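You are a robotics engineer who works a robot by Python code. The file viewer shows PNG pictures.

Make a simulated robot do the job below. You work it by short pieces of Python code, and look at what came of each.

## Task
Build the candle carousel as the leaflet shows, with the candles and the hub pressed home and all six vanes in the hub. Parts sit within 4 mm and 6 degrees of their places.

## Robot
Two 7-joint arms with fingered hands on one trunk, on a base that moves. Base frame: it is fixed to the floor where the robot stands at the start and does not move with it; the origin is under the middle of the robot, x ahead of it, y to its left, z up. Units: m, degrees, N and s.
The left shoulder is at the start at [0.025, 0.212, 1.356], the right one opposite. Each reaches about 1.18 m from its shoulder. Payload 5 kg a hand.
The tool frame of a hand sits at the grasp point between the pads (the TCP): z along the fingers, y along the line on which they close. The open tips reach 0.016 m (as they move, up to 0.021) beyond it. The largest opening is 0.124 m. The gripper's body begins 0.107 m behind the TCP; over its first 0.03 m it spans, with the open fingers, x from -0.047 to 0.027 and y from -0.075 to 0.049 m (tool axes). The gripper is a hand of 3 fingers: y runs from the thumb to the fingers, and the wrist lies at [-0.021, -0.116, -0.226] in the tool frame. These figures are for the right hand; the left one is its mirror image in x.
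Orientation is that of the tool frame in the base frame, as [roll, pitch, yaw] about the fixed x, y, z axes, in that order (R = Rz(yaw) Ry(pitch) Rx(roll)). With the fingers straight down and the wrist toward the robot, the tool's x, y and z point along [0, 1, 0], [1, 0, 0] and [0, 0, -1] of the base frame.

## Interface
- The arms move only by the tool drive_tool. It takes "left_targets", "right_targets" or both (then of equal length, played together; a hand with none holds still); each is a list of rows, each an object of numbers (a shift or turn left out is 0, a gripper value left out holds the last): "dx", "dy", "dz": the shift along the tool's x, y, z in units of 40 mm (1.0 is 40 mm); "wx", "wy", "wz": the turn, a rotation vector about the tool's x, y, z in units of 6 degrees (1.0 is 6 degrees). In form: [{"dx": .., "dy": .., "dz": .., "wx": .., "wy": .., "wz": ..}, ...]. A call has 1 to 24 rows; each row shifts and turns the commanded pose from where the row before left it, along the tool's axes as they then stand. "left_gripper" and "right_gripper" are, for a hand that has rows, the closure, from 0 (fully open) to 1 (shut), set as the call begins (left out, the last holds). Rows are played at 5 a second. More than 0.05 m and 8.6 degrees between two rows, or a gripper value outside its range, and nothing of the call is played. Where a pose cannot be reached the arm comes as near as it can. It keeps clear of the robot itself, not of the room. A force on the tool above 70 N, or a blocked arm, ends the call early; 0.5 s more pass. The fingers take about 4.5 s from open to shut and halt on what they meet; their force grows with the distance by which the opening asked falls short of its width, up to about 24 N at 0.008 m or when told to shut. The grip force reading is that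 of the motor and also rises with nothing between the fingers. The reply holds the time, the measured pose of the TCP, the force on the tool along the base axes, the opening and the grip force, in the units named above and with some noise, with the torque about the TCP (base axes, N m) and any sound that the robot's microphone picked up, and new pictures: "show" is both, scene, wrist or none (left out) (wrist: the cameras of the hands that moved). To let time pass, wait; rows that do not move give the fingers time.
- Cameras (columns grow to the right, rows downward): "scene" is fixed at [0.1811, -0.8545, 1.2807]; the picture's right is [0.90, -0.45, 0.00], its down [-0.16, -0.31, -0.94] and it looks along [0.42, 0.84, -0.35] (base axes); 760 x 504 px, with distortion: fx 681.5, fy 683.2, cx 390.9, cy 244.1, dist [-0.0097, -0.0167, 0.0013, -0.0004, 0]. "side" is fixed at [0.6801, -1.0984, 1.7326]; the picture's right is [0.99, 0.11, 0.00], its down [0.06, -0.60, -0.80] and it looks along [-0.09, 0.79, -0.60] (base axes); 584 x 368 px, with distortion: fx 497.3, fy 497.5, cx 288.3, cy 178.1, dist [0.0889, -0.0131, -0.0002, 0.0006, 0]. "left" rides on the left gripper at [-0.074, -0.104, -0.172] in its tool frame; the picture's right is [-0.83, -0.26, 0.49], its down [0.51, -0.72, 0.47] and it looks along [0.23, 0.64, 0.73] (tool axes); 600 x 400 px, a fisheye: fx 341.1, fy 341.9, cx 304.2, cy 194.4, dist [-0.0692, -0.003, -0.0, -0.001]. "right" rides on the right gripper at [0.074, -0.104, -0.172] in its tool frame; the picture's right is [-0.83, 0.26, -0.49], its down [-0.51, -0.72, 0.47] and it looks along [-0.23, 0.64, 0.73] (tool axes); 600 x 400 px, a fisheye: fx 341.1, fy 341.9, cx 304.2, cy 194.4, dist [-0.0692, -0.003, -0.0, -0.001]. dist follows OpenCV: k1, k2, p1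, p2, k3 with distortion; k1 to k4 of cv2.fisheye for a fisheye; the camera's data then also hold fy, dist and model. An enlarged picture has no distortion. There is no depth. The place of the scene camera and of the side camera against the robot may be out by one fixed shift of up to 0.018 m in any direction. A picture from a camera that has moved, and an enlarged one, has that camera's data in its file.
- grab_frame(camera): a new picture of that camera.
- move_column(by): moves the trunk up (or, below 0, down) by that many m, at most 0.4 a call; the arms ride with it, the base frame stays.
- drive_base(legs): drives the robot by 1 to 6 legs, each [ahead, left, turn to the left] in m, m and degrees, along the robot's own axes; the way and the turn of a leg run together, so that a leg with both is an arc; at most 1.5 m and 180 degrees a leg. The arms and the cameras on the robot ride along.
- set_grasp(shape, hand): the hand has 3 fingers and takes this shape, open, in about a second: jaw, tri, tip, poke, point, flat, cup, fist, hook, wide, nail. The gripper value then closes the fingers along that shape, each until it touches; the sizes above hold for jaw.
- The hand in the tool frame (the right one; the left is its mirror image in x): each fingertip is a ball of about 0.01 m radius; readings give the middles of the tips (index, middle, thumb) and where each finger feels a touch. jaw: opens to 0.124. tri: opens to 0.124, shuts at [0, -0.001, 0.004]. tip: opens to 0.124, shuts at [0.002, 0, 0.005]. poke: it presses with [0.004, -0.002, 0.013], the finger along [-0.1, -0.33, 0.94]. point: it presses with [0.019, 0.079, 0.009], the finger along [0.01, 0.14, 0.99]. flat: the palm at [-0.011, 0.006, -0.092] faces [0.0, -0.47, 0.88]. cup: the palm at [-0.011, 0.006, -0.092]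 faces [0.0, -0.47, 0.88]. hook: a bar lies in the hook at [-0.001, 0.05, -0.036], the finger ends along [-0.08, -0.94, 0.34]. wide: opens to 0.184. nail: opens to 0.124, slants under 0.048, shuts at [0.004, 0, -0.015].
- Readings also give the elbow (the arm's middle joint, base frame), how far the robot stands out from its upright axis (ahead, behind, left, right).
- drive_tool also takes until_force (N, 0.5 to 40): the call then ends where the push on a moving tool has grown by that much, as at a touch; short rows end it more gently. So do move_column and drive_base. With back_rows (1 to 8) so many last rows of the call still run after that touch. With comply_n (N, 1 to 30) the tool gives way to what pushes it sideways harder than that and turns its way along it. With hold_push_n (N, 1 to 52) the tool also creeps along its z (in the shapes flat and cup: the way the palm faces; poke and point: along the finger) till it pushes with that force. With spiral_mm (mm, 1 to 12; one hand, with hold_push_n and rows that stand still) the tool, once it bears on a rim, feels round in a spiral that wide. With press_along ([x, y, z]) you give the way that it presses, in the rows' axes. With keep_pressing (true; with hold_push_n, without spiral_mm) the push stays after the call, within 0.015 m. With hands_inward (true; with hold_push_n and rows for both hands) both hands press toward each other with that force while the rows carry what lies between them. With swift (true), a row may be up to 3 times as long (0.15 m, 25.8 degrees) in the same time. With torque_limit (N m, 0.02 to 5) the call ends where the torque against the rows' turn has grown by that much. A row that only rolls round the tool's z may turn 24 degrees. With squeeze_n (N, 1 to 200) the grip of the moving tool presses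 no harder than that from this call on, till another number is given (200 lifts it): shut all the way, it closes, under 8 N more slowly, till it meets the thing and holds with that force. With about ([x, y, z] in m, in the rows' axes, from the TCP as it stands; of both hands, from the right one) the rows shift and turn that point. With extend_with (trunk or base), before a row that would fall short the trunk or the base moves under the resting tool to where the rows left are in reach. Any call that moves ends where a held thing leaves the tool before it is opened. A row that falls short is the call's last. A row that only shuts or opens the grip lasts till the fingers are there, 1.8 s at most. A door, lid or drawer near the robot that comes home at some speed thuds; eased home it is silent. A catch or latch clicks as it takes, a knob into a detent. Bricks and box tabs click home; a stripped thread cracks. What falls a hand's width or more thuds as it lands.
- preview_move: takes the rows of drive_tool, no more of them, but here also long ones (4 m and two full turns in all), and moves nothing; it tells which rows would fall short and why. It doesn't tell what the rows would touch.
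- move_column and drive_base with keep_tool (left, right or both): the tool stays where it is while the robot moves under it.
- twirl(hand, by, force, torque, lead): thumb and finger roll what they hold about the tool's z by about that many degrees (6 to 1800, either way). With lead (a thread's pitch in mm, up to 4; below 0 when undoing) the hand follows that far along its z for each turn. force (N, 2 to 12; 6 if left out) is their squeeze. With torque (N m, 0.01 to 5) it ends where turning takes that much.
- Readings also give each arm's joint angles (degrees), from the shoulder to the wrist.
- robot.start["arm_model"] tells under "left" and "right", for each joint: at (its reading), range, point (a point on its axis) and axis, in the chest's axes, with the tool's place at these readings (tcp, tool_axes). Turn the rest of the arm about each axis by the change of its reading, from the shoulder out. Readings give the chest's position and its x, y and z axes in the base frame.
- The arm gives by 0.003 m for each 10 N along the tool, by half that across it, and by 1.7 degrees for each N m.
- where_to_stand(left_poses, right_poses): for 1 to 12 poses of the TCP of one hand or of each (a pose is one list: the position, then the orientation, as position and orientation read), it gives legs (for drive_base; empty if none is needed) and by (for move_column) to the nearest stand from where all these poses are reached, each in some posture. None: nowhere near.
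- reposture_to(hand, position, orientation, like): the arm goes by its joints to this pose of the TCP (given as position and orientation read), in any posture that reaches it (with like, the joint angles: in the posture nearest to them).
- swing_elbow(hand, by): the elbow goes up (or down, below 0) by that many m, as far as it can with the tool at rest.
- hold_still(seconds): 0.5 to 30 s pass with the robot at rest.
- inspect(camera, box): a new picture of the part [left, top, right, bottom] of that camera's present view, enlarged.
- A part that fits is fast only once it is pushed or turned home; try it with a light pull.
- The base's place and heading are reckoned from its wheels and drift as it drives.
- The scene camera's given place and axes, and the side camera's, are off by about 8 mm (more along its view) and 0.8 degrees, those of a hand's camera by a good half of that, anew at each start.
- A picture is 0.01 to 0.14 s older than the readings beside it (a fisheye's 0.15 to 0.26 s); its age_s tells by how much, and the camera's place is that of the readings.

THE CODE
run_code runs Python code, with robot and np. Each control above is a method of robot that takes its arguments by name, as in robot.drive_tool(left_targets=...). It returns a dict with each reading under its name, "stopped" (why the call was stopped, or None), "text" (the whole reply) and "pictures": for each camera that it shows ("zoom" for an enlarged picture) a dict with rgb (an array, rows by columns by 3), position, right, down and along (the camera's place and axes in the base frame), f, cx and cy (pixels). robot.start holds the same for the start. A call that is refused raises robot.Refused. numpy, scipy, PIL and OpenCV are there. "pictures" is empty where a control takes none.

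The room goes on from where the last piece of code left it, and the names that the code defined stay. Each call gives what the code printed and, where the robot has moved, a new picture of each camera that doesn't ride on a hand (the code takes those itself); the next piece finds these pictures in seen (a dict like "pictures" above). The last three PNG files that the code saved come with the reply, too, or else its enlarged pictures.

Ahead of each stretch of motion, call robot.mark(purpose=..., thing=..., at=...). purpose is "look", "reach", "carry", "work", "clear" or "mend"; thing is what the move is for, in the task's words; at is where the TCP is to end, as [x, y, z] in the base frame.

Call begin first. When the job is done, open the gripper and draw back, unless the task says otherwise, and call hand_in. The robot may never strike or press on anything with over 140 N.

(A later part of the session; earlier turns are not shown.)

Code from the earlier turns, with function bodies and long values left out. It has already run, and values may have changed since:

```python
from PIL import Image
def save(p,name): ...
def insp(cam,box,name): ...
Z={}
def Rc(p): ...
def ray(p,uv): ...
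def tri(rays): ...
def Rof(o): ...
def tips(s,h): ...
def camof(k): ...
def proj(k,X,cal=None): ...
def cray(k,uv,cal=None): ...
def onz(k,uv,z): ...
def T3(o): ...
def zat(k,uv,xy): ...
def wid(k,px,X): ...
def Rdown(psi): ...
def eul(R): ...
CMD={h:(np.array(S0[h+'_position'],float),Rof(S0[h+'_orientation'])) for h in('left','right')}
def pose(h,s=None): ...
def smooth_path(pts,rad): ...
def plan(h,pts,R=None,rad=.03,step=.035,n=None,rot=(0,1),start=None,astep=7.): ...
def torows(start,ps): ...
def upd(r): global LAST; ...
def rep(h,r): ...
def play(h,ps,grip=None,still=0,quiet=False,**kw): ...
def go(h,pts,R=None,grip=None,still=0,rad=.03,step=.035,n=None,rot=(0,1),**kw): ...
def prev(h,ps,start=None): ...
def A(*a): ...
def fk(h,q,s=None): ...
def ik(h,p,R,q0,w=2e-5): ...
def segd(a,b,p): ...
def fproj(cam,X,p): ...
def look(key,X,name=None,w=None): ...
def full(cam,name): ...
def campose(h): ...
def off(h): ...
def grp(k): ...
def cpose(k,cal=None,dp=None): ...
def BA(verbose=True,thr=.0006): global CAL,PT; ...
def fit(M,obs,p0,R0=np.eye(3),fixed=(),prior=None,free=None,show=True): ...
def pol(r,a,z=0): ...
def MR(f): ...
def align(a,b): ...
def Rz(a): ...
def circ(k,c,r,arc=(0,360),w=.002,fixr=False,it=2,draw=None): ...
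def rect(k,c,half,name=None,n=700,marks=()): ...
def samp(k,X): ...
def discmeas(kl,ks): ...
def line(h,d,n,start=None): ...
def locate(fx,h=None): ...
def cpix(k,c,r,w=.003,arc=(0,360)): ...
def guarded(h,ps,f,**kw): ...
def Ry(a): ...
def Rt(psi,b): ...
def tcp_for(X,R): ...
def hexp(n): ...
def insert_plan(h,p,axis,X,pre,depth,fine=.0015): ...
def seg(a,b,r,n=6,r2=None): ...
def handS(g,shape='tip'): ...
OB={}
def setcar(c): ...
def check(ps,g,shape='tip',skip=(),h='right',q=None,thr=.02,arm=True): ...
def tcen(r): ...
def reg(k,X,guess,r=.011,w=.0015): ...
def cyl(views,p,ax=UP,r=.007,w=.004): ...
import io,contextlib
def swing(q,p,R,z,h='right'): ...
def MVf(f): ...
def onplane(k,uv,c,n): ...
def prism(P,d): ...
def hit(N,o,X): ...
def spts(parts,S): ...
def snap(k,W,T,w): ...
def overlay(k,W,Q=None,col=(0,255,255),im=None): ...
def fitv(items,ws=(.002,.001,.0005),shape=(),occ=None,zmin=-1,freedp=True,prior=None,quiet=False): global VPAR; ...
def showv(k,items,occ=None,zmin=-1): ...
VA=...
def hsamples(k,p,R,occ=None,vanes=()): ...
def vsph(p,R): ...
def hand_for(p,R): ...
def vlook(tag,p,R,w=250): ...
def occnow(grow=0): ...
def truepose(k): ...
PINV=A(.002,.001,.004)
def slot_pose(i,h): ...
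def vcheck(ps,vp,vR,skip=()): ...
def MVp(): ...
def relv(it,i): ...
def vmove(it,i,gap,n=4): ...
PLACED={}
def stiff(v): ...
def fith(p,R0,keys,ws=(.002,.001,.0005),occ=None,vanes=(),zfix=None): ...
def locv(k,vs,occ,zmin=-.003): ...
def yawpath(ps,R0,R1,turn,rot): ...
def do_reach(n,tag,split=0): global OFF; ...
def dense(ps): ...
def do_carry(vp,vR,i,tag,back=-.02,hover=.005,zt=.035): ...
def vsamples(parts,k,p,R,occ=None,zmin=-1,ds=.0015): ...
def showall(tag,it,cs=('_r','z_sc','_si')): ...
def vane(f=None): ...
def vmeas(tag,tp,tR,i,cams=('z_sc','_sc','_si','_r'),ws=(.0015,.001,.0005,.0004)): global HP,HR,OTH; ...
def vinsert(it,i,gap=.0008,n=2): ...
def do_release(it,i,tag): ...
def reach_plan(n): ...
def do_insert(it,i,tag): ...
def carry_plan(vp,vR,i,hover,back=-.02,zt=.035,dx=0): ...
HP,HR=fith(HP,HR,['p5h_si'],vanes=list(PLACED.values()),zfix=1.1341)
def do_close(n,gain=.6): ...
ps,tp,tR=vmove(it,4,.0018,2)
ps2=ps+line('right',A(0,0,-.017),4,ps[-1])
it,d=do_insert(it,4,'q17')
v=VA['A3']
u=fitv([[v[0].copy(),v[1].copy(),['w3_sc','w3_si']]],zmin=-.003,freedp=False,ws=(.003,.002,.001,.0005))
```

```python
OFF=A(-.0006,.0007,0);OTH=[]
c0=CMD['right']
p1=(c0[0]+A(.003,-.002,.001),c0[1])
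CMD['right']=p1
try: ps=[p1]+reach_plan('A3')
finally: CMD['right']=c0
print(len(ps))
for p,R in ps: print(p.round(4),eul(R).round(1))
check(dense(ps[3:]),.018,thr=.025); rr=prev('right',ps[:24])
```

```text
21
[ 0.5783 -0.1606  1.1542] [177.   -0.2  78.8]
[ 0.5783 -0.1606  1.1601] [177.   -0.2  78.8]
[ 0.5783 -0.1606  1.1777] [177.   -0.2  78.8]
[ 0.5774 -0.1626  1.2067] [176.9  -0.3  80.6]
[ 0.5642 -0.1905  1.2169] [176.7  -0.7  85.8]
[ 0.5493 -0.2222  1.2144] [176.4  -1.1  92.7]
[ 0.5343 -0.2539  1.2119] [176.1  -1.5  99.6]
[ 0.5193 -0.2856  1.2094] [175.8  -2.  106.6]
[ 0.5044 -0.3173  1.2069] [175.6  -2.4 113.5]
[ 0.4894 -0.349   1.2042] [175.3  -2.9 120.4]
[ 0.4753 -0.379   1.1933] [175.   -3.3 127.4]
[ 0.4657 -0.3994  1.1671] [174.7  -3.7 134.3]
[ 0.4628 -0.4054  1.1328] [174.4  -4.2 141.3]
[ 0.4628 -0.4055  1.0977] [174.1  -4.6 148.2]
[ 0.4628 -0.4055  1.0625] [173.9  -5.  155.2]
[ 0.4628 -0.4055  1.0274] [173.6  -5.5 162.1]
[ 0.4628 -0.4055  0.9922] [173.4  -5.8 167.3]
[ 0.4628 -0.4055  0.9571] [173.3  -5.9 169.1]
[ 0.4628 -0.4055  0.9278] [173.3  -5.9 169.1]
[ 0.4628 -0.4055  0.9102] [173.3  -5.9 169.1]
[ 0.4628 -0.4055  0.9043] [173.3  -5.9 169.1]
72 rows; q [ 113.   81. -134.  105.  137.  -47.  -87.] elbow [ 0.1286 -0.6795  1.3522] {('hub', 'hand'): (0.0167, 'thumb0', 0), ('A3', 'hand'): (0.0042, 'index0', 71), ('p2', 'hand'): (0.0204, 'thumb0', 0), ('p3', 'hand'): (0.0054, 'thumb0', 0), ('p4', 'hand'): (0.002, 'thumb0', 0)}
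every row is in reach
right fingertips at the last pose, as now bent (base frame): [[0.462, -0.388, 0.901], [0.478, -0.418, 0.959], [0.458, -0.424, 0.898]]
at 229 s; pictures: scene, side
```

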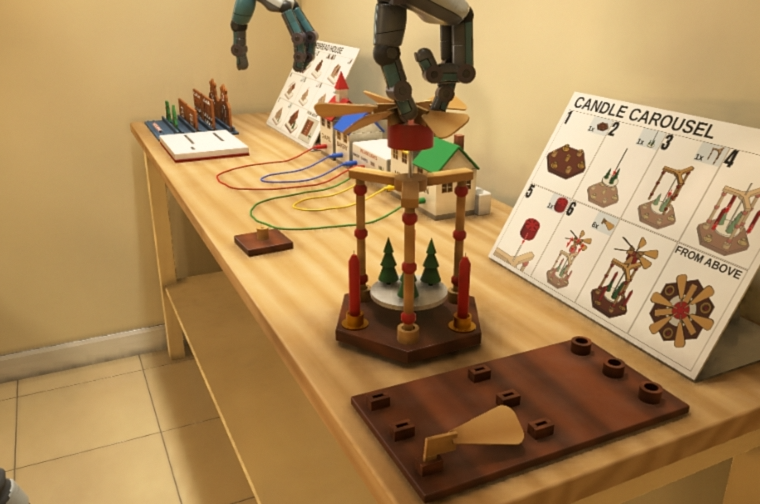

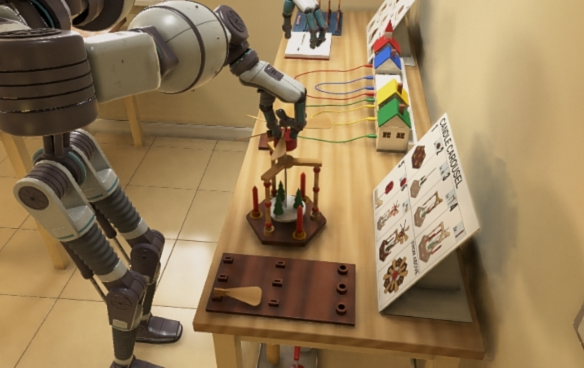

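```python
print(PINV)
robot.mark(purpose='clear',thing='vane',at=ps[3][0].tolist())
play('right',ps[:4],quiet=True)
robot.mark(purpose='reach',thing='vane',at=ps[-1][0].tolist())
r=play('right',ps[4:],grip=.87,still=3)
n='A3';tag='p6'
vlook(tag,*VA[n][:2],220); oc=occnow(0); OFF=locv(tag+'_r',VA.values(),oc)
g,Rg=hand_for(*VA[n][:2]); print('correction mm',(g-OFF-CMD['right'][0])*1000)
Image.fromarray(showv(tag+'_r',VA.values(),oc,-.003)).save('a.png');save(Z[tag+'_sc'],'b.png')
look('p6h_si',HP,'c.png')
HP,HR=fith(A(.5707,-.1303,1.1341),HR,['p6h_si'],vanes=list(PLACED.values()),zfix=1.1341)
```

```text
[0.002 0.001 0.004]
t=234.7 stop=None pos=[ 0.464  -0.4053  0.9047] err=[1.2362 0.2213 0.3727] ori=[173.1, -5.8, 169.0] F=[0.0, 0.1, 0.4] M=[0.0, -0.02, -0.01] gap=0.0173 gf=0.0
   tips=[[0.0019, 0.0179, 0.0044], [-0.0116, -0.0039, -0.0565], [-0.0005, -0.0185, 0.0031]] q=[105.6, 81.9, -125.0, 105.1, 135.4, -47.8, -85.2] {'left_mean force': [0.13, 0.64, -0.32], 'right_mean force': [-0.17, 0.15, -0.35], "right joints allow a turn about the tool's z of": [40.0, -130.0]}
dp [0.5 1.7 1. ] [ 0.01  0.   -0.  ] n 75 in 0.96 true-cmd [-0.6  0.1  0.6]
correction mm [ 0.0285  0.6419 -0.5941]
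p6h_si full px [285. 134.] pred [296.2 190.5]
  p6h_si: 115/116 in 0.97;
  hub [ 0.5701 -0.1302  1.1341] [-0.01 -0.   28.22] dp []
at 235 s; pictures: scene, side, a.png, b.png, c.png
```

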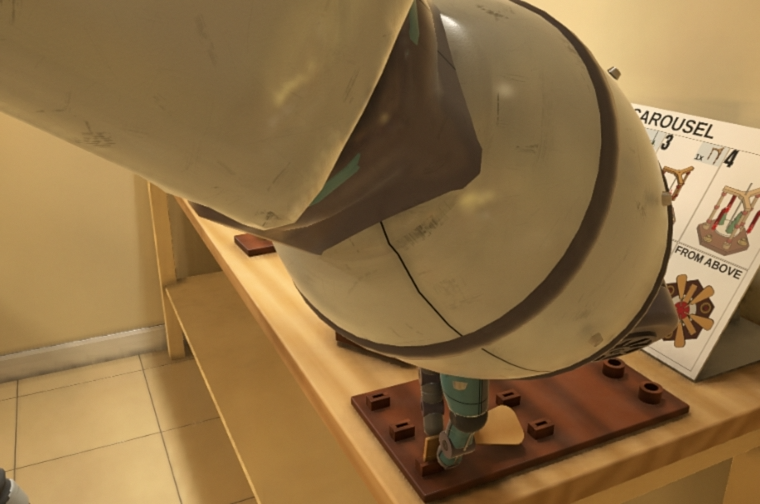

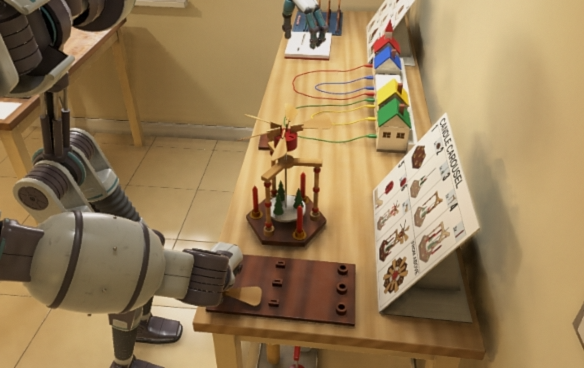

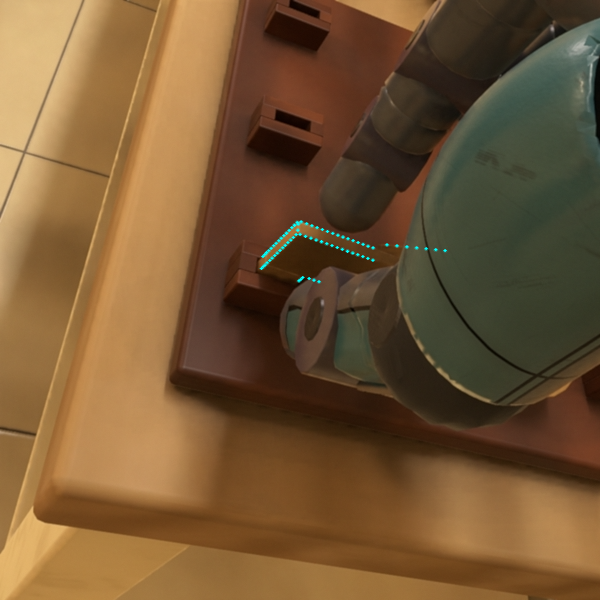

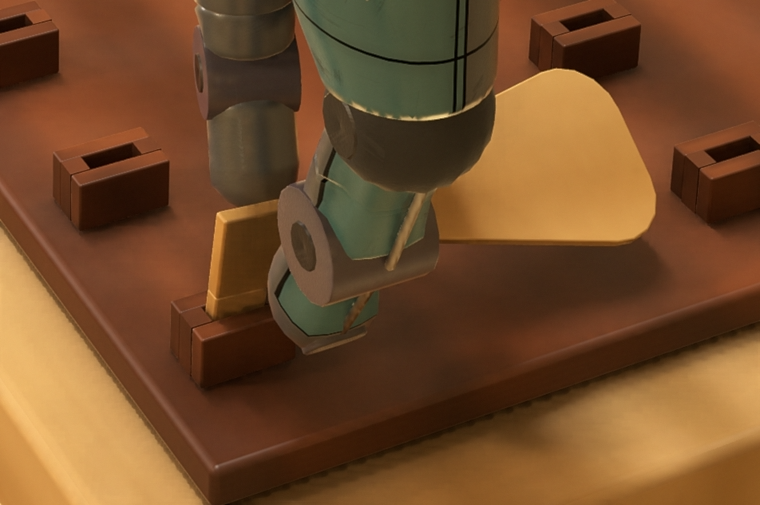

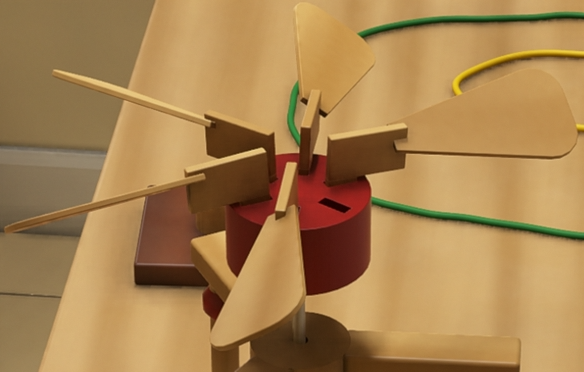

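```python
PINV=A(.002,.0002,.004)
vp,vR=do_close('A3',.8)
print(vp,eul(vR),OFF)
```

```text
t=236.0 stop=None pos=[ 0.4628 -0.4038  0.9034] err=[-0.1144  0.5851 -0.5264] ori=[173.1, -5.8, 169.0] F=[0.3, -1.3, -0.3] M=[0.0, 0.0, 0.01] gap=0.0032 gf=9.8
   tips=[[0.0043, 0.01, 0.0037], [-0.012, -0.0051, -0.0597], [-0.0002, -0.0089, 0.0025]] q=[105.6, 81.9, -125.0, 105.2, 135.2, -47.7, -85.0] {'left_mean force': [-0.05, -0.11, -0.36], 'right_mean force': [-0.28, 0.11, 0.3], 'right_touch': [[0.0025, 0.0037, 0.0025], None, [0.0019, -0.0019, 0.0042]], "right joints allow a turn about the tool's z of": [40.0, -130.0]}
  gA3_sc: 70/72 in 0.89;  gA3_si: 57/57 in 0.96;
  vane [ 0.4449 -0.402   0.8879] [-3.5   4.49 -0.15]
  dp []
dp [-0.6  0.8  0.3] [ 0. -0.  0.] n 57 in 0.89 true-cmd [-1.3 -0.2  1.5]
pinch on vane mm [13.375  -1.7032 15.632 ]
[ 0.4448 -0.4009  0.8879] [ 0.4586  4.6476 -0.7821] [-0.0013 -0.0002  0.0015]
at 236 s; pictures: scene, side, a.png, b.png
```

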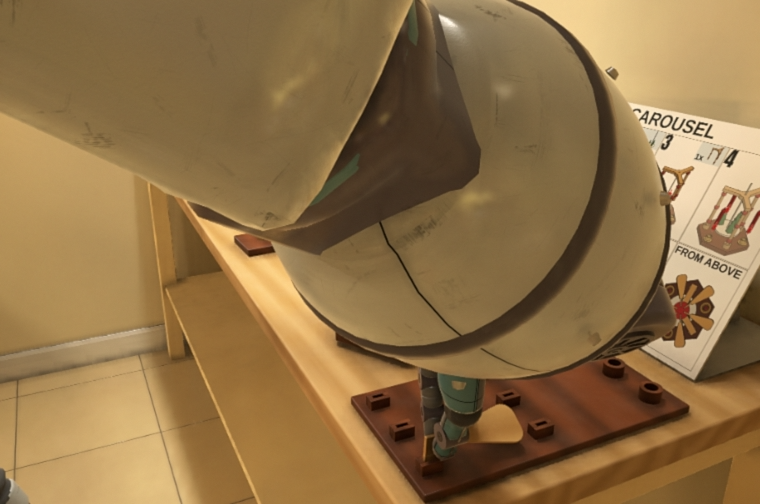

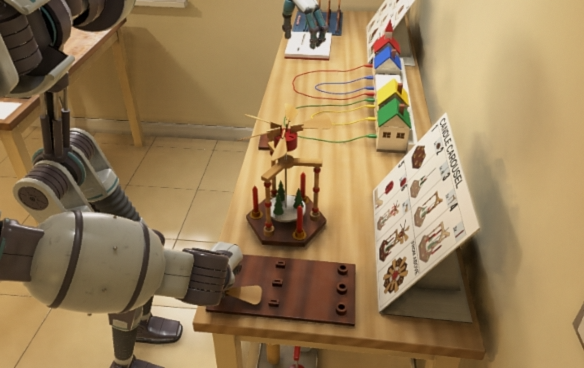

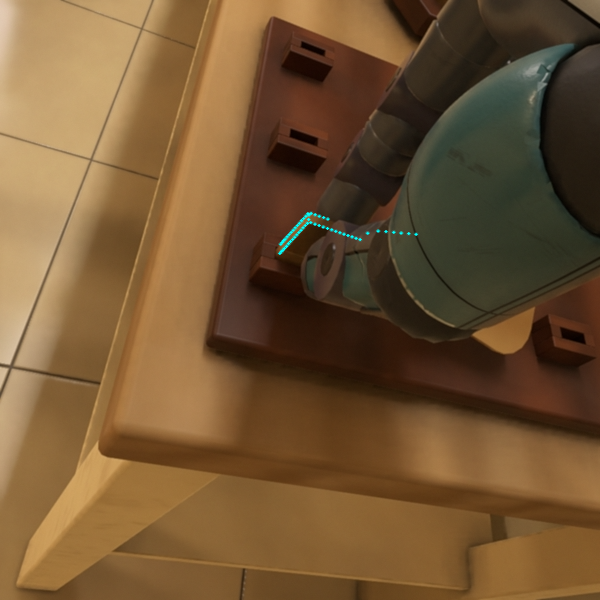

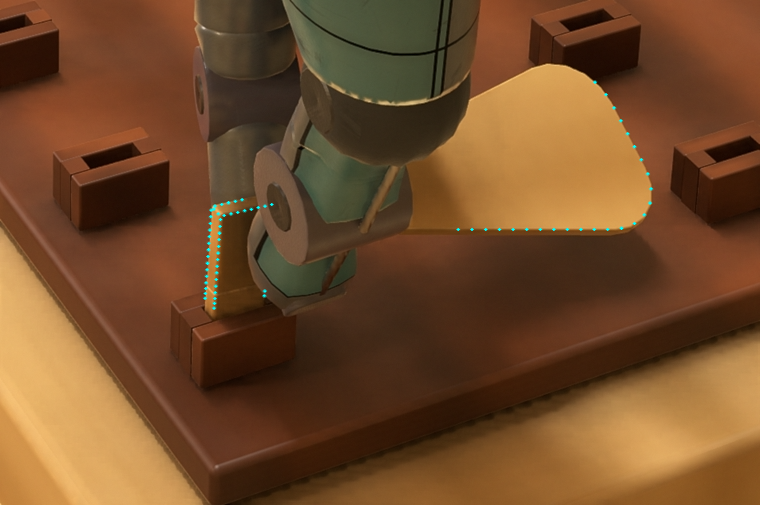

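```python
OFF=A(-.001,.0002,.001);OFFH=A(-.0002,.0012,.0003)
for DX,zt in ((0,.045),(.08,.04),(.14,.035)):
    ps,tp,tR=carry_plan(vp,vR,5,.005,0,zt)
    print(DX,len(ps),ps[-1][0],eul(ps[-1][1]))
    check(dense(ps),.004,thr=.025,arm=False);c=vcheck(dense(ps)[:-8],vp,vR);rr=prev('right',ps[:24])
```

```text
0 20 [ 0.592  -0.1483  1.1728] [172.9266  -1.2649 138.1369]
80 rows; q [ 106.   82. -125.  105.  135.  -48.  -85.] elbow [ 0.1214 -0.6812  1.3402] {('hub', 'hand'): (0.0223, 'thumb0', 79), ('p0', 'hand'): (0.0138, 'index0', 79), ('p3', 'hand'): (0.0226, 'thumb0', 79), ('p4', 'hand'): (0.0097, 'thumb0', 79)}
vane clearance {'p4': (0.0153, 71), 'p0': (0.0163, 71), 'p3': (0.022, 71), 'hub': (0.027, 71), 'p1': (0.0249, 71), 'p2': (0.0274, 71)}
every row is in reach
right fingertips at the last pose, as now bent (base frame): [[0.595, -0.136, 1.171], [0.593, -0.165, 1.232], [0.585, -0.153, 1.169]]
0.08 20 [ 0.592  -0.1483  1.1728] [172.9266  -1.2649 138.1369]
80 rows; q [ 106.   82. -125.  105.  135.  -48.  -85.] elbow [ 0.1214 -0.6812  1.3402] {('hub', 'hand'): (0.0223, 'thumb0', 79), ('p0', 'hand'): (0.0138, 'index0', 79), ('p3', 'hand'): (0.0226, 'thumb0', 79), ('p4', 'hand'): (0.0097, 'thumb0', 79)}
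vane clearance {'p4': (0.0145, 71), 'p0': (0.0162, 71), 'p3': (0.0215, 71), 'hub': (0.026, 71), 'p1': (0.0249, 71), 'p2': (0.0273, 71)}
every row is in reach
right fingertips at the last pose, as now bent (base frame): [[0.595, -0.136, 1.171], [0.593, -0.165, 1.232], [0.585, -0.153, 1.169]]
0.14 20 [ 0.592  -0.1483  1.1728] [172.9266  -1.2649 138.1369]
80 rows; q [ 106.   82. -125.  105.  135.  -48.  -85.] elbow [ 0.1214 -0.6812  1.3402] {('hub', 'hand'): (0.0223, 'thumb0', 79), ('p0', 'hand'): (0.0138, 'index0', 79), ('p3', 'hand'): (0.0226, 'thumb0', 79), ('p4', 'hand'): (0.0097, 'thumb0', 79)}
vane clearance {'p4': (0.0141, 71), 'p3': (0.0219, 71), 'hub': (0.026, 71), 'p0': (0.0174, 71), 'p1': (0.0262, 71), 'p2': (0.0282, 71)}
every row is in reach
right fingertips at the last pose, as now bent (base frame): [[0.595, -0.136, 1.171], [0.593, -0.165, 1.232], [0.586, -0.153, 1.169]]
at 236 s; pictures: scene, side
```

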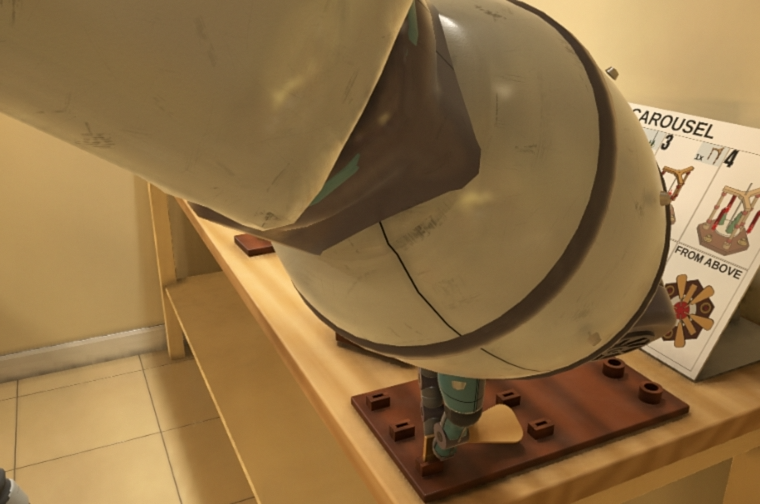

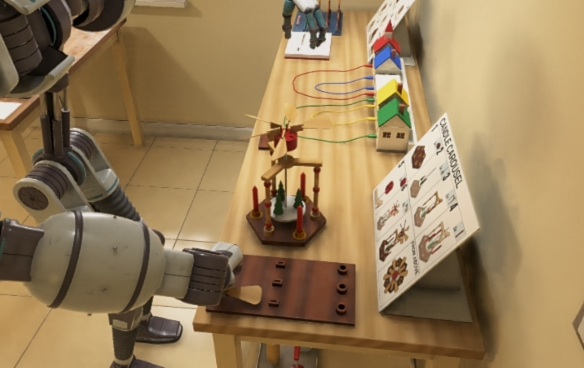

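```python
DX=.04
# update the placed vanes for the hub's small turn
for j in (0,1,2,3):
    v=PLACED[j]; sp,sR=slot_pose(j,0); dth=eul(sR.T@v[1])[2]
    print(j,round(dth,2))
it,d=do_carry(vp,vR,5,'q19',back=0,hover=.005,zt=.045)
```

```text
0 1.94
1 2.02
2 2.01
3 2.12
80 rows; q [ 106.   82. -125.  105.  135.  -48.  -85.] elbow [ 0.1214 -0.6812  1.3402] {('hub', 'hand'): (0.0223, 'thumb0', 79), ('p0', 'hand'): (0.0138, 'index0', 79), ('p3', 'hand'): (0.0226, 'thumb0', 79), ('p4', 'hand'): (0.0097, 'thumb0', 79)}
vane clearance {'p4': (0.0151, 71), 'p0': (0.016, 71), 'p3': (0.0219, 71), 'p1': (0.0246, 71), 'hub': (0.0266, 71), 'p2': (0.0273, 71)}
every row is in reach
right fingertips at the last pose, as now bent (base frame): [[0.595, -0.136, 1.171], [0.593, -0.165, 1.232], [0.586, -0.153, 1.169]]
t=240.9 stop=None pos=[ 0.5921 -0.1492  1.1723] err=[ 0.089  -0.9332 -0.4571] ori=[172.7, -1.1, 138.3] F=[0.2, 0.4, -0.1] M=[0.02, -0.02, -0.02] gap=0.0023 gf=10.0
   tips=[[0.0032, 0.01, 0.0049], [-0.0121, -0.0022, -0.0716], [-0.0002, -0.0089, 0.0025]] q=[121.8, 64.0, -109.8, 124.1, 86.3, -40.1, 15.3] {'left_mean force': [0.04, -0.13, -0.09], 'right_mean force': [0.01, -0.5, -0.13], 'right_touch': [[0.0021, 0.0026, 0.0034], None, [0.0021, -0.0019, 0.005]], "right joints allow a turn about the tool's z of": [170.0, -190.0]}
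  q19z_sc: 41/42 in 0.98;  q19_si: 103/104 in 0.92;  q19_r: 72/74 in 0.92;
  hub [ 0.5701 -0.1305  1.1341] [-0.17 -0.11 28.71] dp [array([ 0.1, -0.2,  0.3])]
  q19z_sc: 45/51 in 0.89;  q19_sc: 104/116 in 0.86;  q19_si: 108/108 in 0.87;  q19_r: 74/80 in 0.91;
  vane [ 0.5788 -0.1394  1.1563] [ -1.91   0.4  -31.18]
  dp []
tab tip vs slot (radial, tangential, up) mm [ 0.29 -3.59  6.62] roll pitch yaw [-1.91  0.4   0.12]
at 241 s; pictures: scene, side, a.png, b.png, c.png
```

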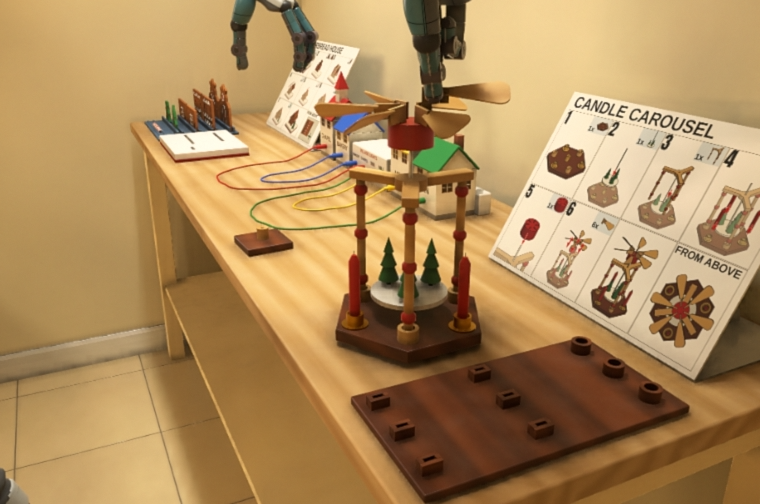

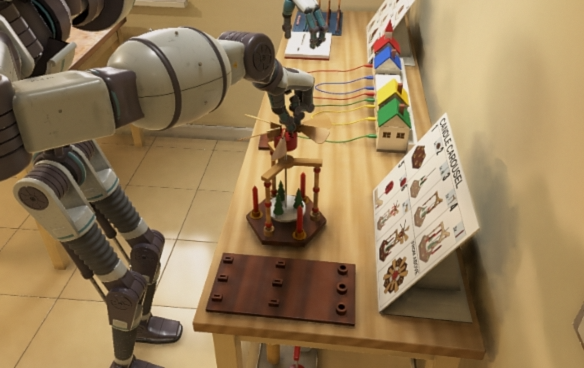

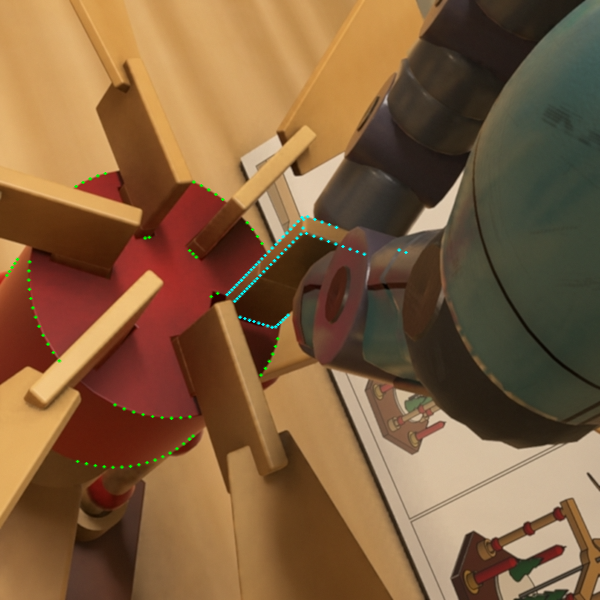

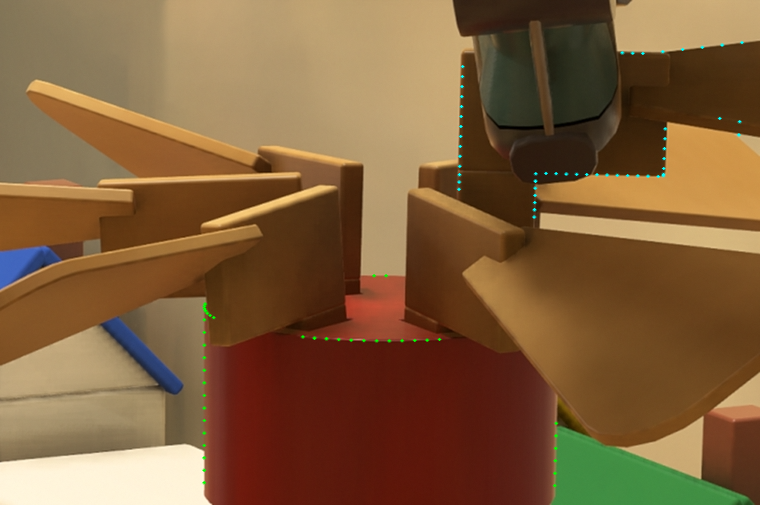

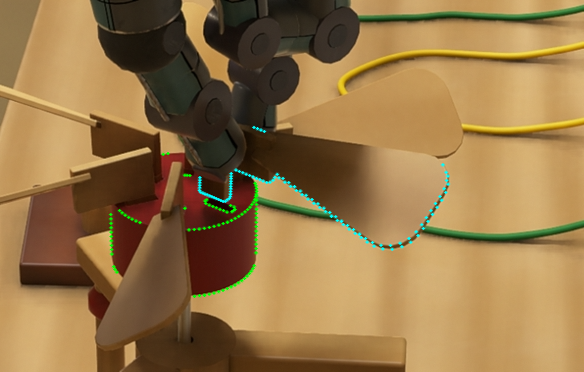

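```python
for j in (0,1,2,3):
    v=PLACED[j]; Q=Rz(-1.6); v[0]=HP+Q@(v[0]-A(.5707,-.1302,1.1341)); v[1]=Q@v[1]; OB['p%d'%j]=vsph(*v[:2])
it,d2=vmeas('q19x',it[0][0],it[0][1],5,ws=(.002,.0015,.001,.0005,.0004))
assert np.abs(d2-d).max()<.0006
it,d=do_insert(it,5,'q20')
```

```text
q19xz_sc: 41/41 in 1.00;  q19x_si: 98/99 in 0.93;  q19x_r: 70/70 in 0.91;
  hub [ 0.5701 -0.1305  1.1341] [-0.17 -0.1  29.16] dp [array([ 0.1, -0.2,  0.4])]
  q19xz_sc: 42/47 in 0.79;  q19x_sc: 102/112 in 0.85;  q19x_si: 107/108 in 0.82;  q19x_r: 75/80 in 0.79;
  vane [ 0.5788 -0.1395  1.1563] [ -1.9    0.44 -31.  ]
  dp []
tab tip vs slot (radial, tangential, up) mm [ 0.24 -3.8   6.65] roll pitch yaw [-1.9   0.44 -0.15]
t=242.0 stop=None pos=[ 0.592  -0.1468  1.168 ] err=[-1.0077 -1.151   0.0362] ori=[171.2, -1.0, 138.2] F=[0.1, -0.6, -0.6] M=[0.03, 0.01, -0.02] gap=0.0023 gf=10.2
   tips=[[0.0032, 0.01, 0.0049], [-0.0121, -0.0022, -0.0716], [-0.0002, -0.0089, 0.0025]] q=[120.9, 64.5, -109.8, 124.6, 84.4, -38.2, 16.2] {'left_mean force': [0.12, -0.02, 0.36], 'right_mean force': [-0.22, 0.02, -0.08], 'right_touch': [[0.0007, 0.0026, 0.0043], None, [0.0022, -0.0016, 0.0045]], "right joints allow a turn about the tool's z of": [140.0, -190.0]}
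  q20az_sc: 40/40 in 1.00;  q20a_si: 91/92 in 0.92;  q20a_r: 62/62 in 0.92;
  hub [ 0.5701 -0.1305  1.1341] [-0.2  -0.11 29.78] dp [array([-0.2, -0.9,  0.2])]
  q20az_sc: 32/38 in 0.75;  q20a_sc: 86/100 in 0.85;  q20a_si: 108/110 in 0.94;  q20a_r: 72/75 in 0.85;
  vane [ 0.5794 -0.1371  1.1519] [ -0.32   0.08 -30.76]
  dp []
tab tip vs slot (radial, tangential, up) mm [-0.37 -1.19  2.28] roll pitch yaw [-0.32  0.08 -0.54]
Traceback (most recent call last):
  File "code121", line 5, in <module>
    it,d=do_insert(it,5,'q20')
         ~~~~~~~~~^^^^^^^^^^^^
  File "code100", line 5, in do_insert
    assert np.abs(d[:2]).max()<.0009 and d[2]>.0003
           ^^^^^^^^^^^^^^^^^^^^^^^^^^^^^^^^^^^^^^^^
AssertionError
at 242 s; pictures: scene, side, a.png, b.png, c.png
```

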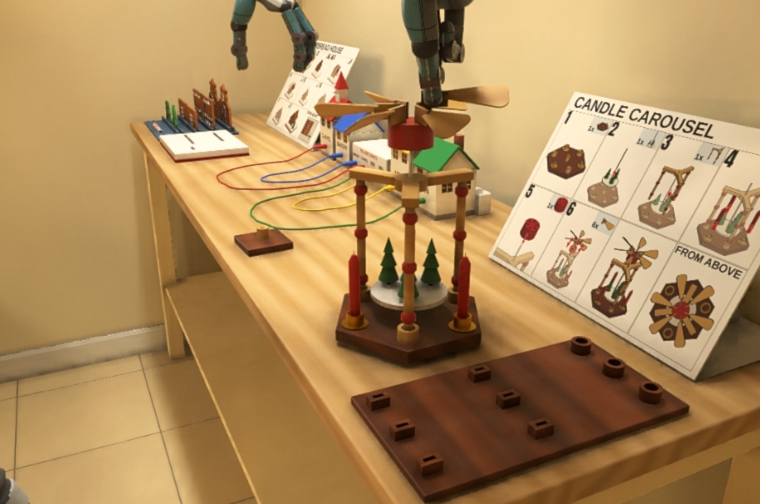

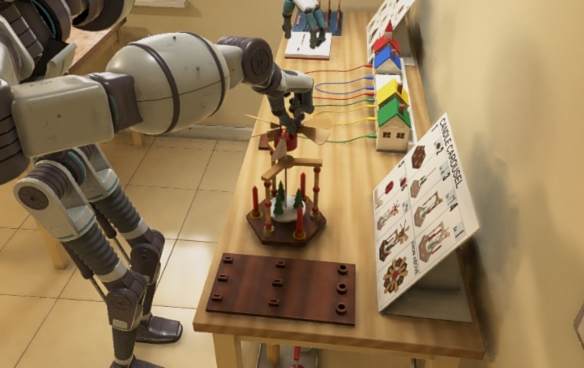

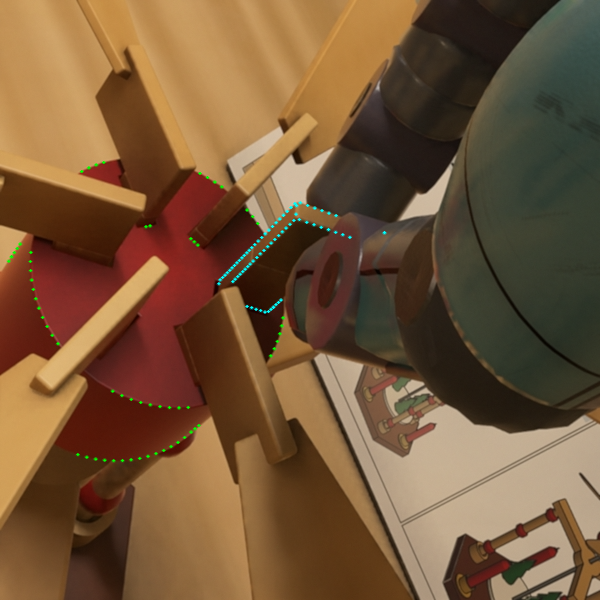

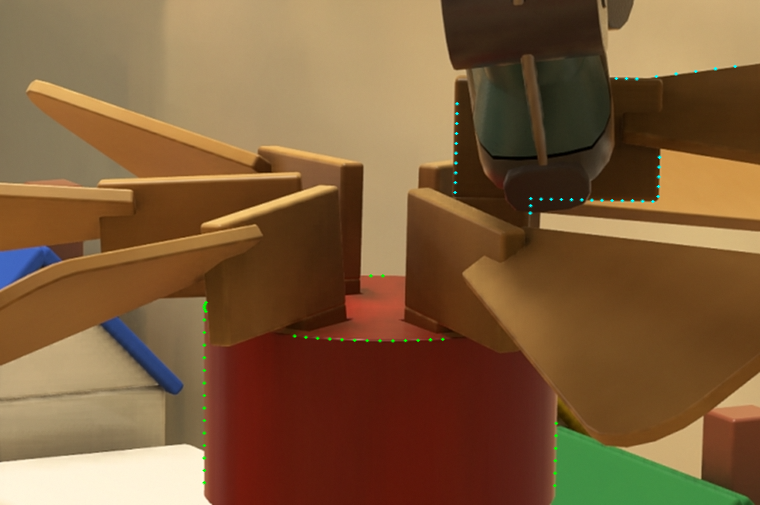

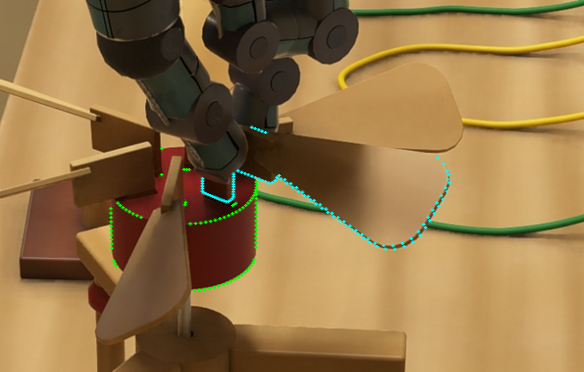

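```python
def fitplaced(tag,js,oc=None,quiet=True):
    global OTH
    out={}
    for j in js:
        v=PLACED[j];OTH=[w for k,w in PLACED.items() if k!=j]
        with contextlib.redirect_stdout(io.StringIO()):
            look(f'{tag}{j}_sc',v[0]+v[1]@A(.04,0,0),None,170);look(f'{tag}{j}_si',v[0]+v[1]@A(.04,0,0))
        out[j]=fitv([[v[0].copy(),v[1].copy(),[f'{tag}{j}_sc',f'{tag}{j}_si']]],occ=oc,freedp=False,ws=(.003,.002,.001,.0005),zmin=-.001,quiet=quiet)[0]
    return out
oc=occnow(0)
o=fitplaced('y1',(2,3,4),oc,False)
print([ (eul(v[1])[2]-60*j)%360 for j,v in o.items()])
```

```text
y12_sc: 80/80 in 0.91;  y12_si: 94/104 in 0.99;
  vane [ 0.56   -0.1238  1.1365] [  0.66   3.4  148.76]
  dp []
  y13_sc: 88/102 in 0.69;  y13_si: 112/113 in 0.68;
  vane [ 0.5605 -0.1384  1.1377] [   2.76    4.25 -153.22]
  dp []
  y14_sc: 119/124 in 0.76;  y14_si: 109/109 in 0.98;
  vane [ 0.5698 -0.1426  1.1364] [  1.35   3.18 -91.53]
  dp []
[np.float64(28.756698104688525), np.float64(26.78448120610733), np.float64(28.46962228757235)]
at 242 s; pictures: 733_zoom.png, 734_zoom.png, 735_zoom.png
```

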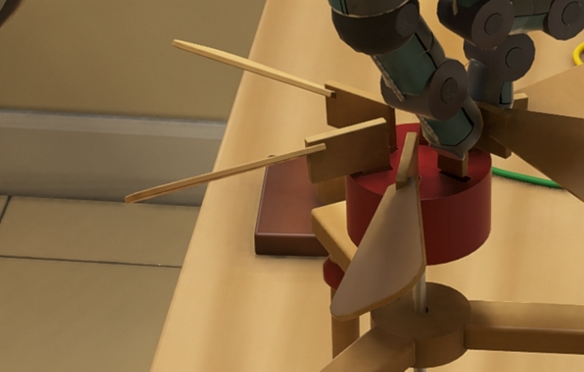

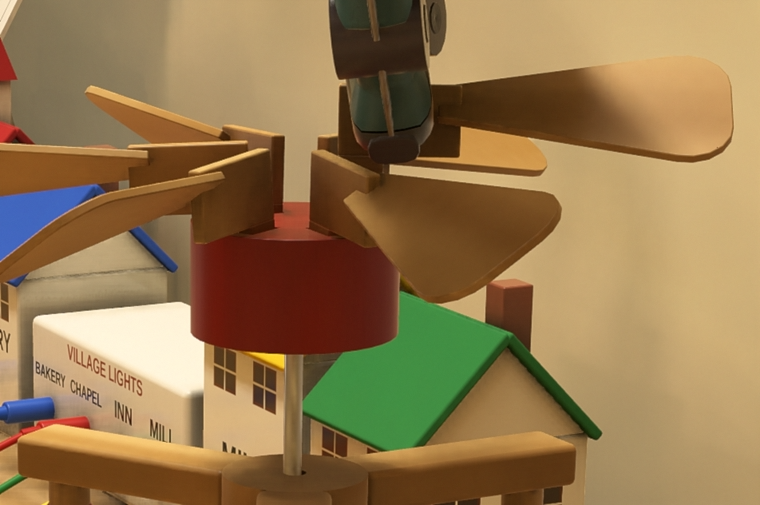

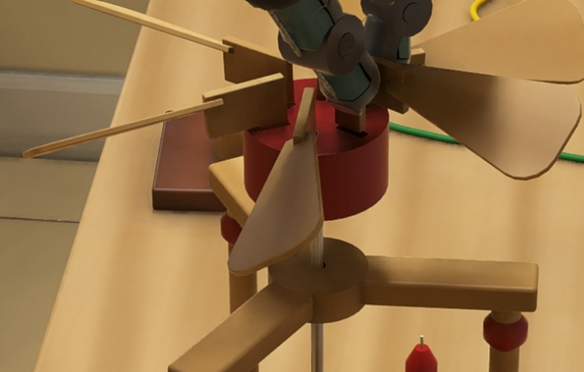

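```python
HR=Rz(28.55)
_fith=fith
def fith(p,R0,keys,**kw):
    p,R=_fith(p,R0,keys,**kw); return p,Rz(HYAW)
HYAW=28.55
d=relv(it,5)
tp,tR=vinsert(it,5,.0009,n=3)
it,d=vmeas('q21',tp,tR,5,ws=(.0025,.0015,.001,.0005))
```

```text
tab tip vs slot (radial, tangential, up) mm [ 0.29 -3.6   6.65] roll pitch yaw [-1.9   0.44  0.45]
t=243.2 stop=stopped in row 4 (right hand): the force on the tool changed by as much as was asked; the commanded pose now lies on the row's line, as far along as the tool got pos=[ 0.5933 -0.1441  1.1656] err=[-0.6673 -0.9354 20.839 ] ori=[169.6, -1.0, 138.1] F=[-0.5, -0.3, 0.0] M=[-0.02, 0.01, 0.02] gap=0.0023 gf=10.1
   tips=[[0.0032, 0.01, 0.0049], [-0.0121, -0.0022, -0.0716], [-0.0002, -0.0089, 0.0025]] q=[120.0, 64.9, -109.6, 125.1, 82.2, -36.6, 17.6] {'right_touch': [[0.0014, 0.0024, 0.0034], None, [0.0005, -0.0005, 0.004]], "right joints allow a turn about the tool's z of": [140.0, -190.0], 'stopped in row 4 (right hand)': "the force on the tool changed by as much as was asked; the commanded pose now lies on the row's line, as far along as the tool got"}
travel z mm -2.4 cmd [ 0.5934 -0.1446  1.1656]
  q21z_sc: 41/41 in 0.93;  q21_si: 90/92 in 0.82;  q21_r: 64/72 in 0.88;
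  hub [ 0.571  -0.1289  1.1341] [-0.36  0.02 22.5 ] dp [array([-0. , -0.5,  0.4])]
  q21z_sc: 29/32 in 0.76;  q21_sc: 79/91 in 0.85;  q21_si: 106/108 in 0.96;  q21_r: 78/83 in 0.59;
  vane [ 0.5808 -0.1339  1.1492] [  0.77  -0.45 -31.04]
  dp []
tab tip vs slot (radial, tangential, up) mm [-0.64  1.1  -0.42] roll pitch yaw [ 0.77 -0.45  0.41]
at 243 s; pictures: scene, side, a.png, b.png, c.png
```

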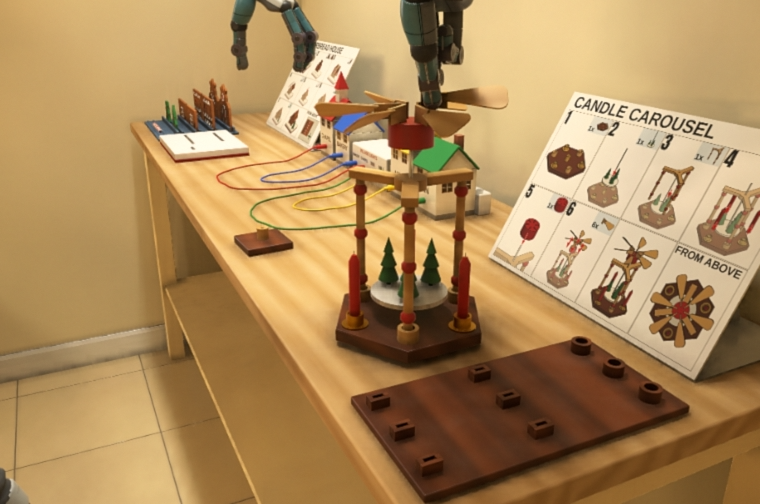

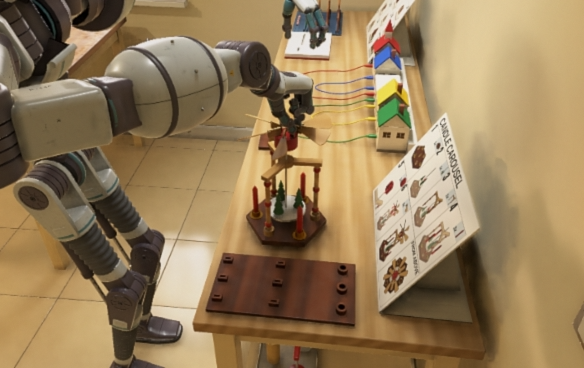

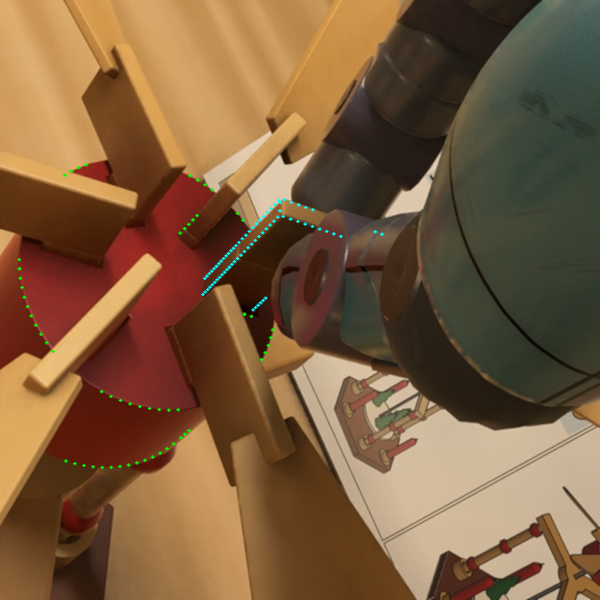

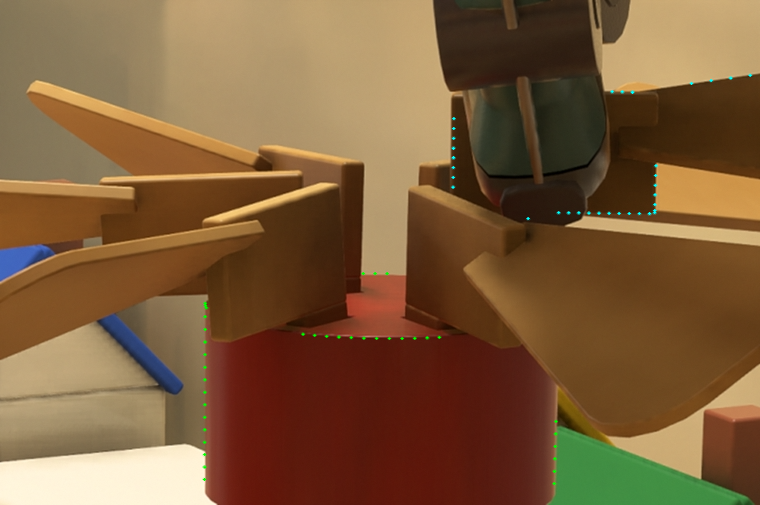

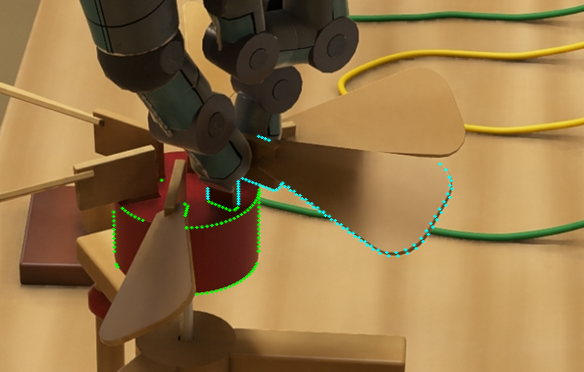

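```python
oc=occnow(0)
o=fitplaced('y2',(2,4),oc,False)
ys=[ (eul(v[1])[2]-60*j)%360 for j,v in o.items()];print(ys)
HYAW=float(np.mean(ys));HR=Rz(HYAW)
it,d=vmeas('q22',it[0][0],it[0][1],5,ws=(.003,.002,.0015,.001,.0005))
look('q22t_si',it[0][0]+it[0][1]@A(.006,0,-.012),'c.png',40)
look('q22t_r',it[0][0]+it[0][1]@A(.006,0,-.012),'b.png',70)
```

```text
y22_sc: 80/80 in 0.91;  y22_si: 93/93 in 0.98;
  vane [ 0.5609 -0.1222  1.1365] [  1.     3.31 148.84]
  dp []
  y24_sc: 121/124 in 0.76;  y24_si: 106/106 in 0.99;
  vane [ 0.5707 -0.1411  1.1365] [  1.05   2.64 -91.33]
  dp []
[np.float64(28.83746854219183), np.float64(28.671675519944642)]
  q22z_sc: 38/38 in 1.00;  q22_si: 89/91 in 0.93;  q22_r: 62/63 in 0.85;
  hub [ 0.5711 -0.1289  1.1341] [-0.27  0.1  28.58] dp [array([ 0.2, -0.3,  0.2])]
  q22z_sc: 30/32 in 0.73;  q22_sc: 78/91 in 0.85;  q22_si: 106/108 in 1.00;  q22_r: 79/83 in 0.59;
  vane [ 0.5808 -0.1339  1.1492] [  0.97  -0.5  -30.94]
  dp []
tab tip vs slot (radial, tangential, up) mm [-0.64  1.04 -0.47] roll pitch yaw [ 0.97 -0.5   0.31]
q22t_si full px [292. 135.] pred [293.7 193.7]
q22t_r full px [275. 271.] pred [305.6 294.6]
at 243 s; pictures: a.png, c.png, b.png
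```

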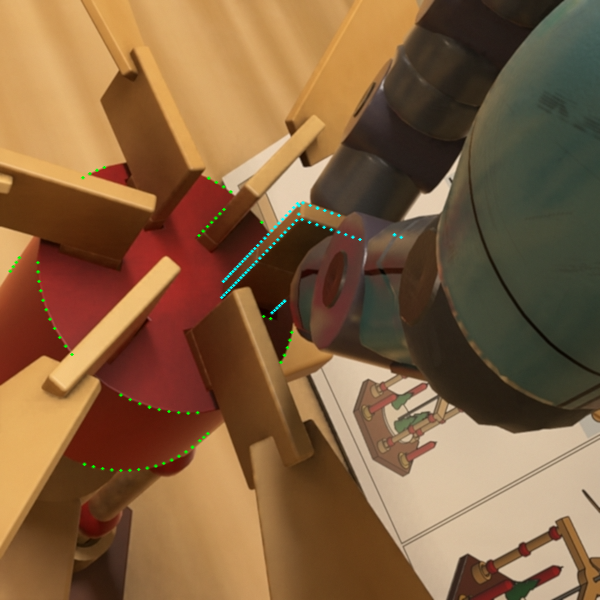

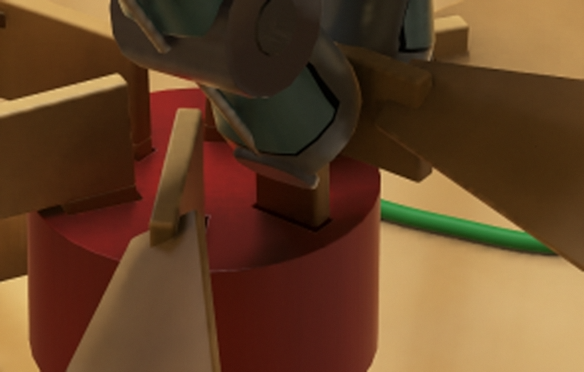

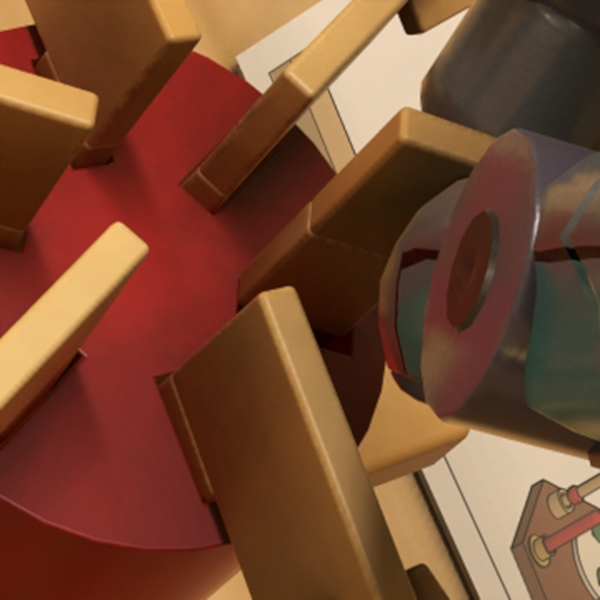

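```python
ps,tp,tR=vmove(it,5,.0011,1)
robot.mark(purpose='mend',thing='vane',at=ps[-1][0].tolist())
p,R=CMD['right']
r=play('right',[(p+A(0,0,.0013),R)]+ps,still=3)
it,d=vmeas('q23',tp,tR,5,ws=(.002,.0015,.001,.0005))
look('q23t_si',it[0][0]+it[0][1]@A(.006,0,-.012),'b.png',40)
```

```text
t=244.5 stop=None pos=[ 0.5938 -0.1421  1.1672] err=[-0.1022  3.4246  0.1169] ori=[169.8, -1.4, 137.7] F=[0.2, 0.3, -0.3] M=[0.01, -0.02, 0.03] gap=0.0021 gf=10.0
   tips=[[0.0032, 0.01, 0.0049], [-0.0121, -0.0022, -0.0716], [-0.0002, -0.0089, 0.0025]] q=[120.1, 64.8, -109.4, 124.9, 82.6, -36.9, 18.0] {'left_mean force': [-0.03, -0.2, 0.16], 'right_mean force': [0.22, -0.16, 0.01], 'right_touch': [[0.0023, 0.0033, 0.0039], None, [0.0028, -0.001, 0.0038]], "right joints allow a turn about the tool's z of": [140.0, -190.0]}
  q23z_sc: 40/40 in 0.97;  q23_si: 83/83 in 0.95;  q23_r: 68/70 in 0.88;
  hub [ 0.5698 -0.1296  1.1341] [-0.32 -0.09 28.62] dp [array([-0.5,  0.1,  1.1])]
  q23z_sc: 31/33 in 0.74;  q23_sc: 84/94 in 0.86;  q23_si: 103/103 in 0.93;  q23_r: 87/90 in 0.87;
  vane [ 0.5815 -0.1332  1.1515] [  1.72   0.41 -31.48]
  dp []
tab tip vs slot (radial, tangential, up) mm [0.15 3.39 1.76] roll pitch yaw [ 1.72  0.41 -0.24]
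q23t_si full px [292. 134.] pred [298.6 193.9]
at 245 s; pictures: scene, side, a.png, c.png, b.png
```

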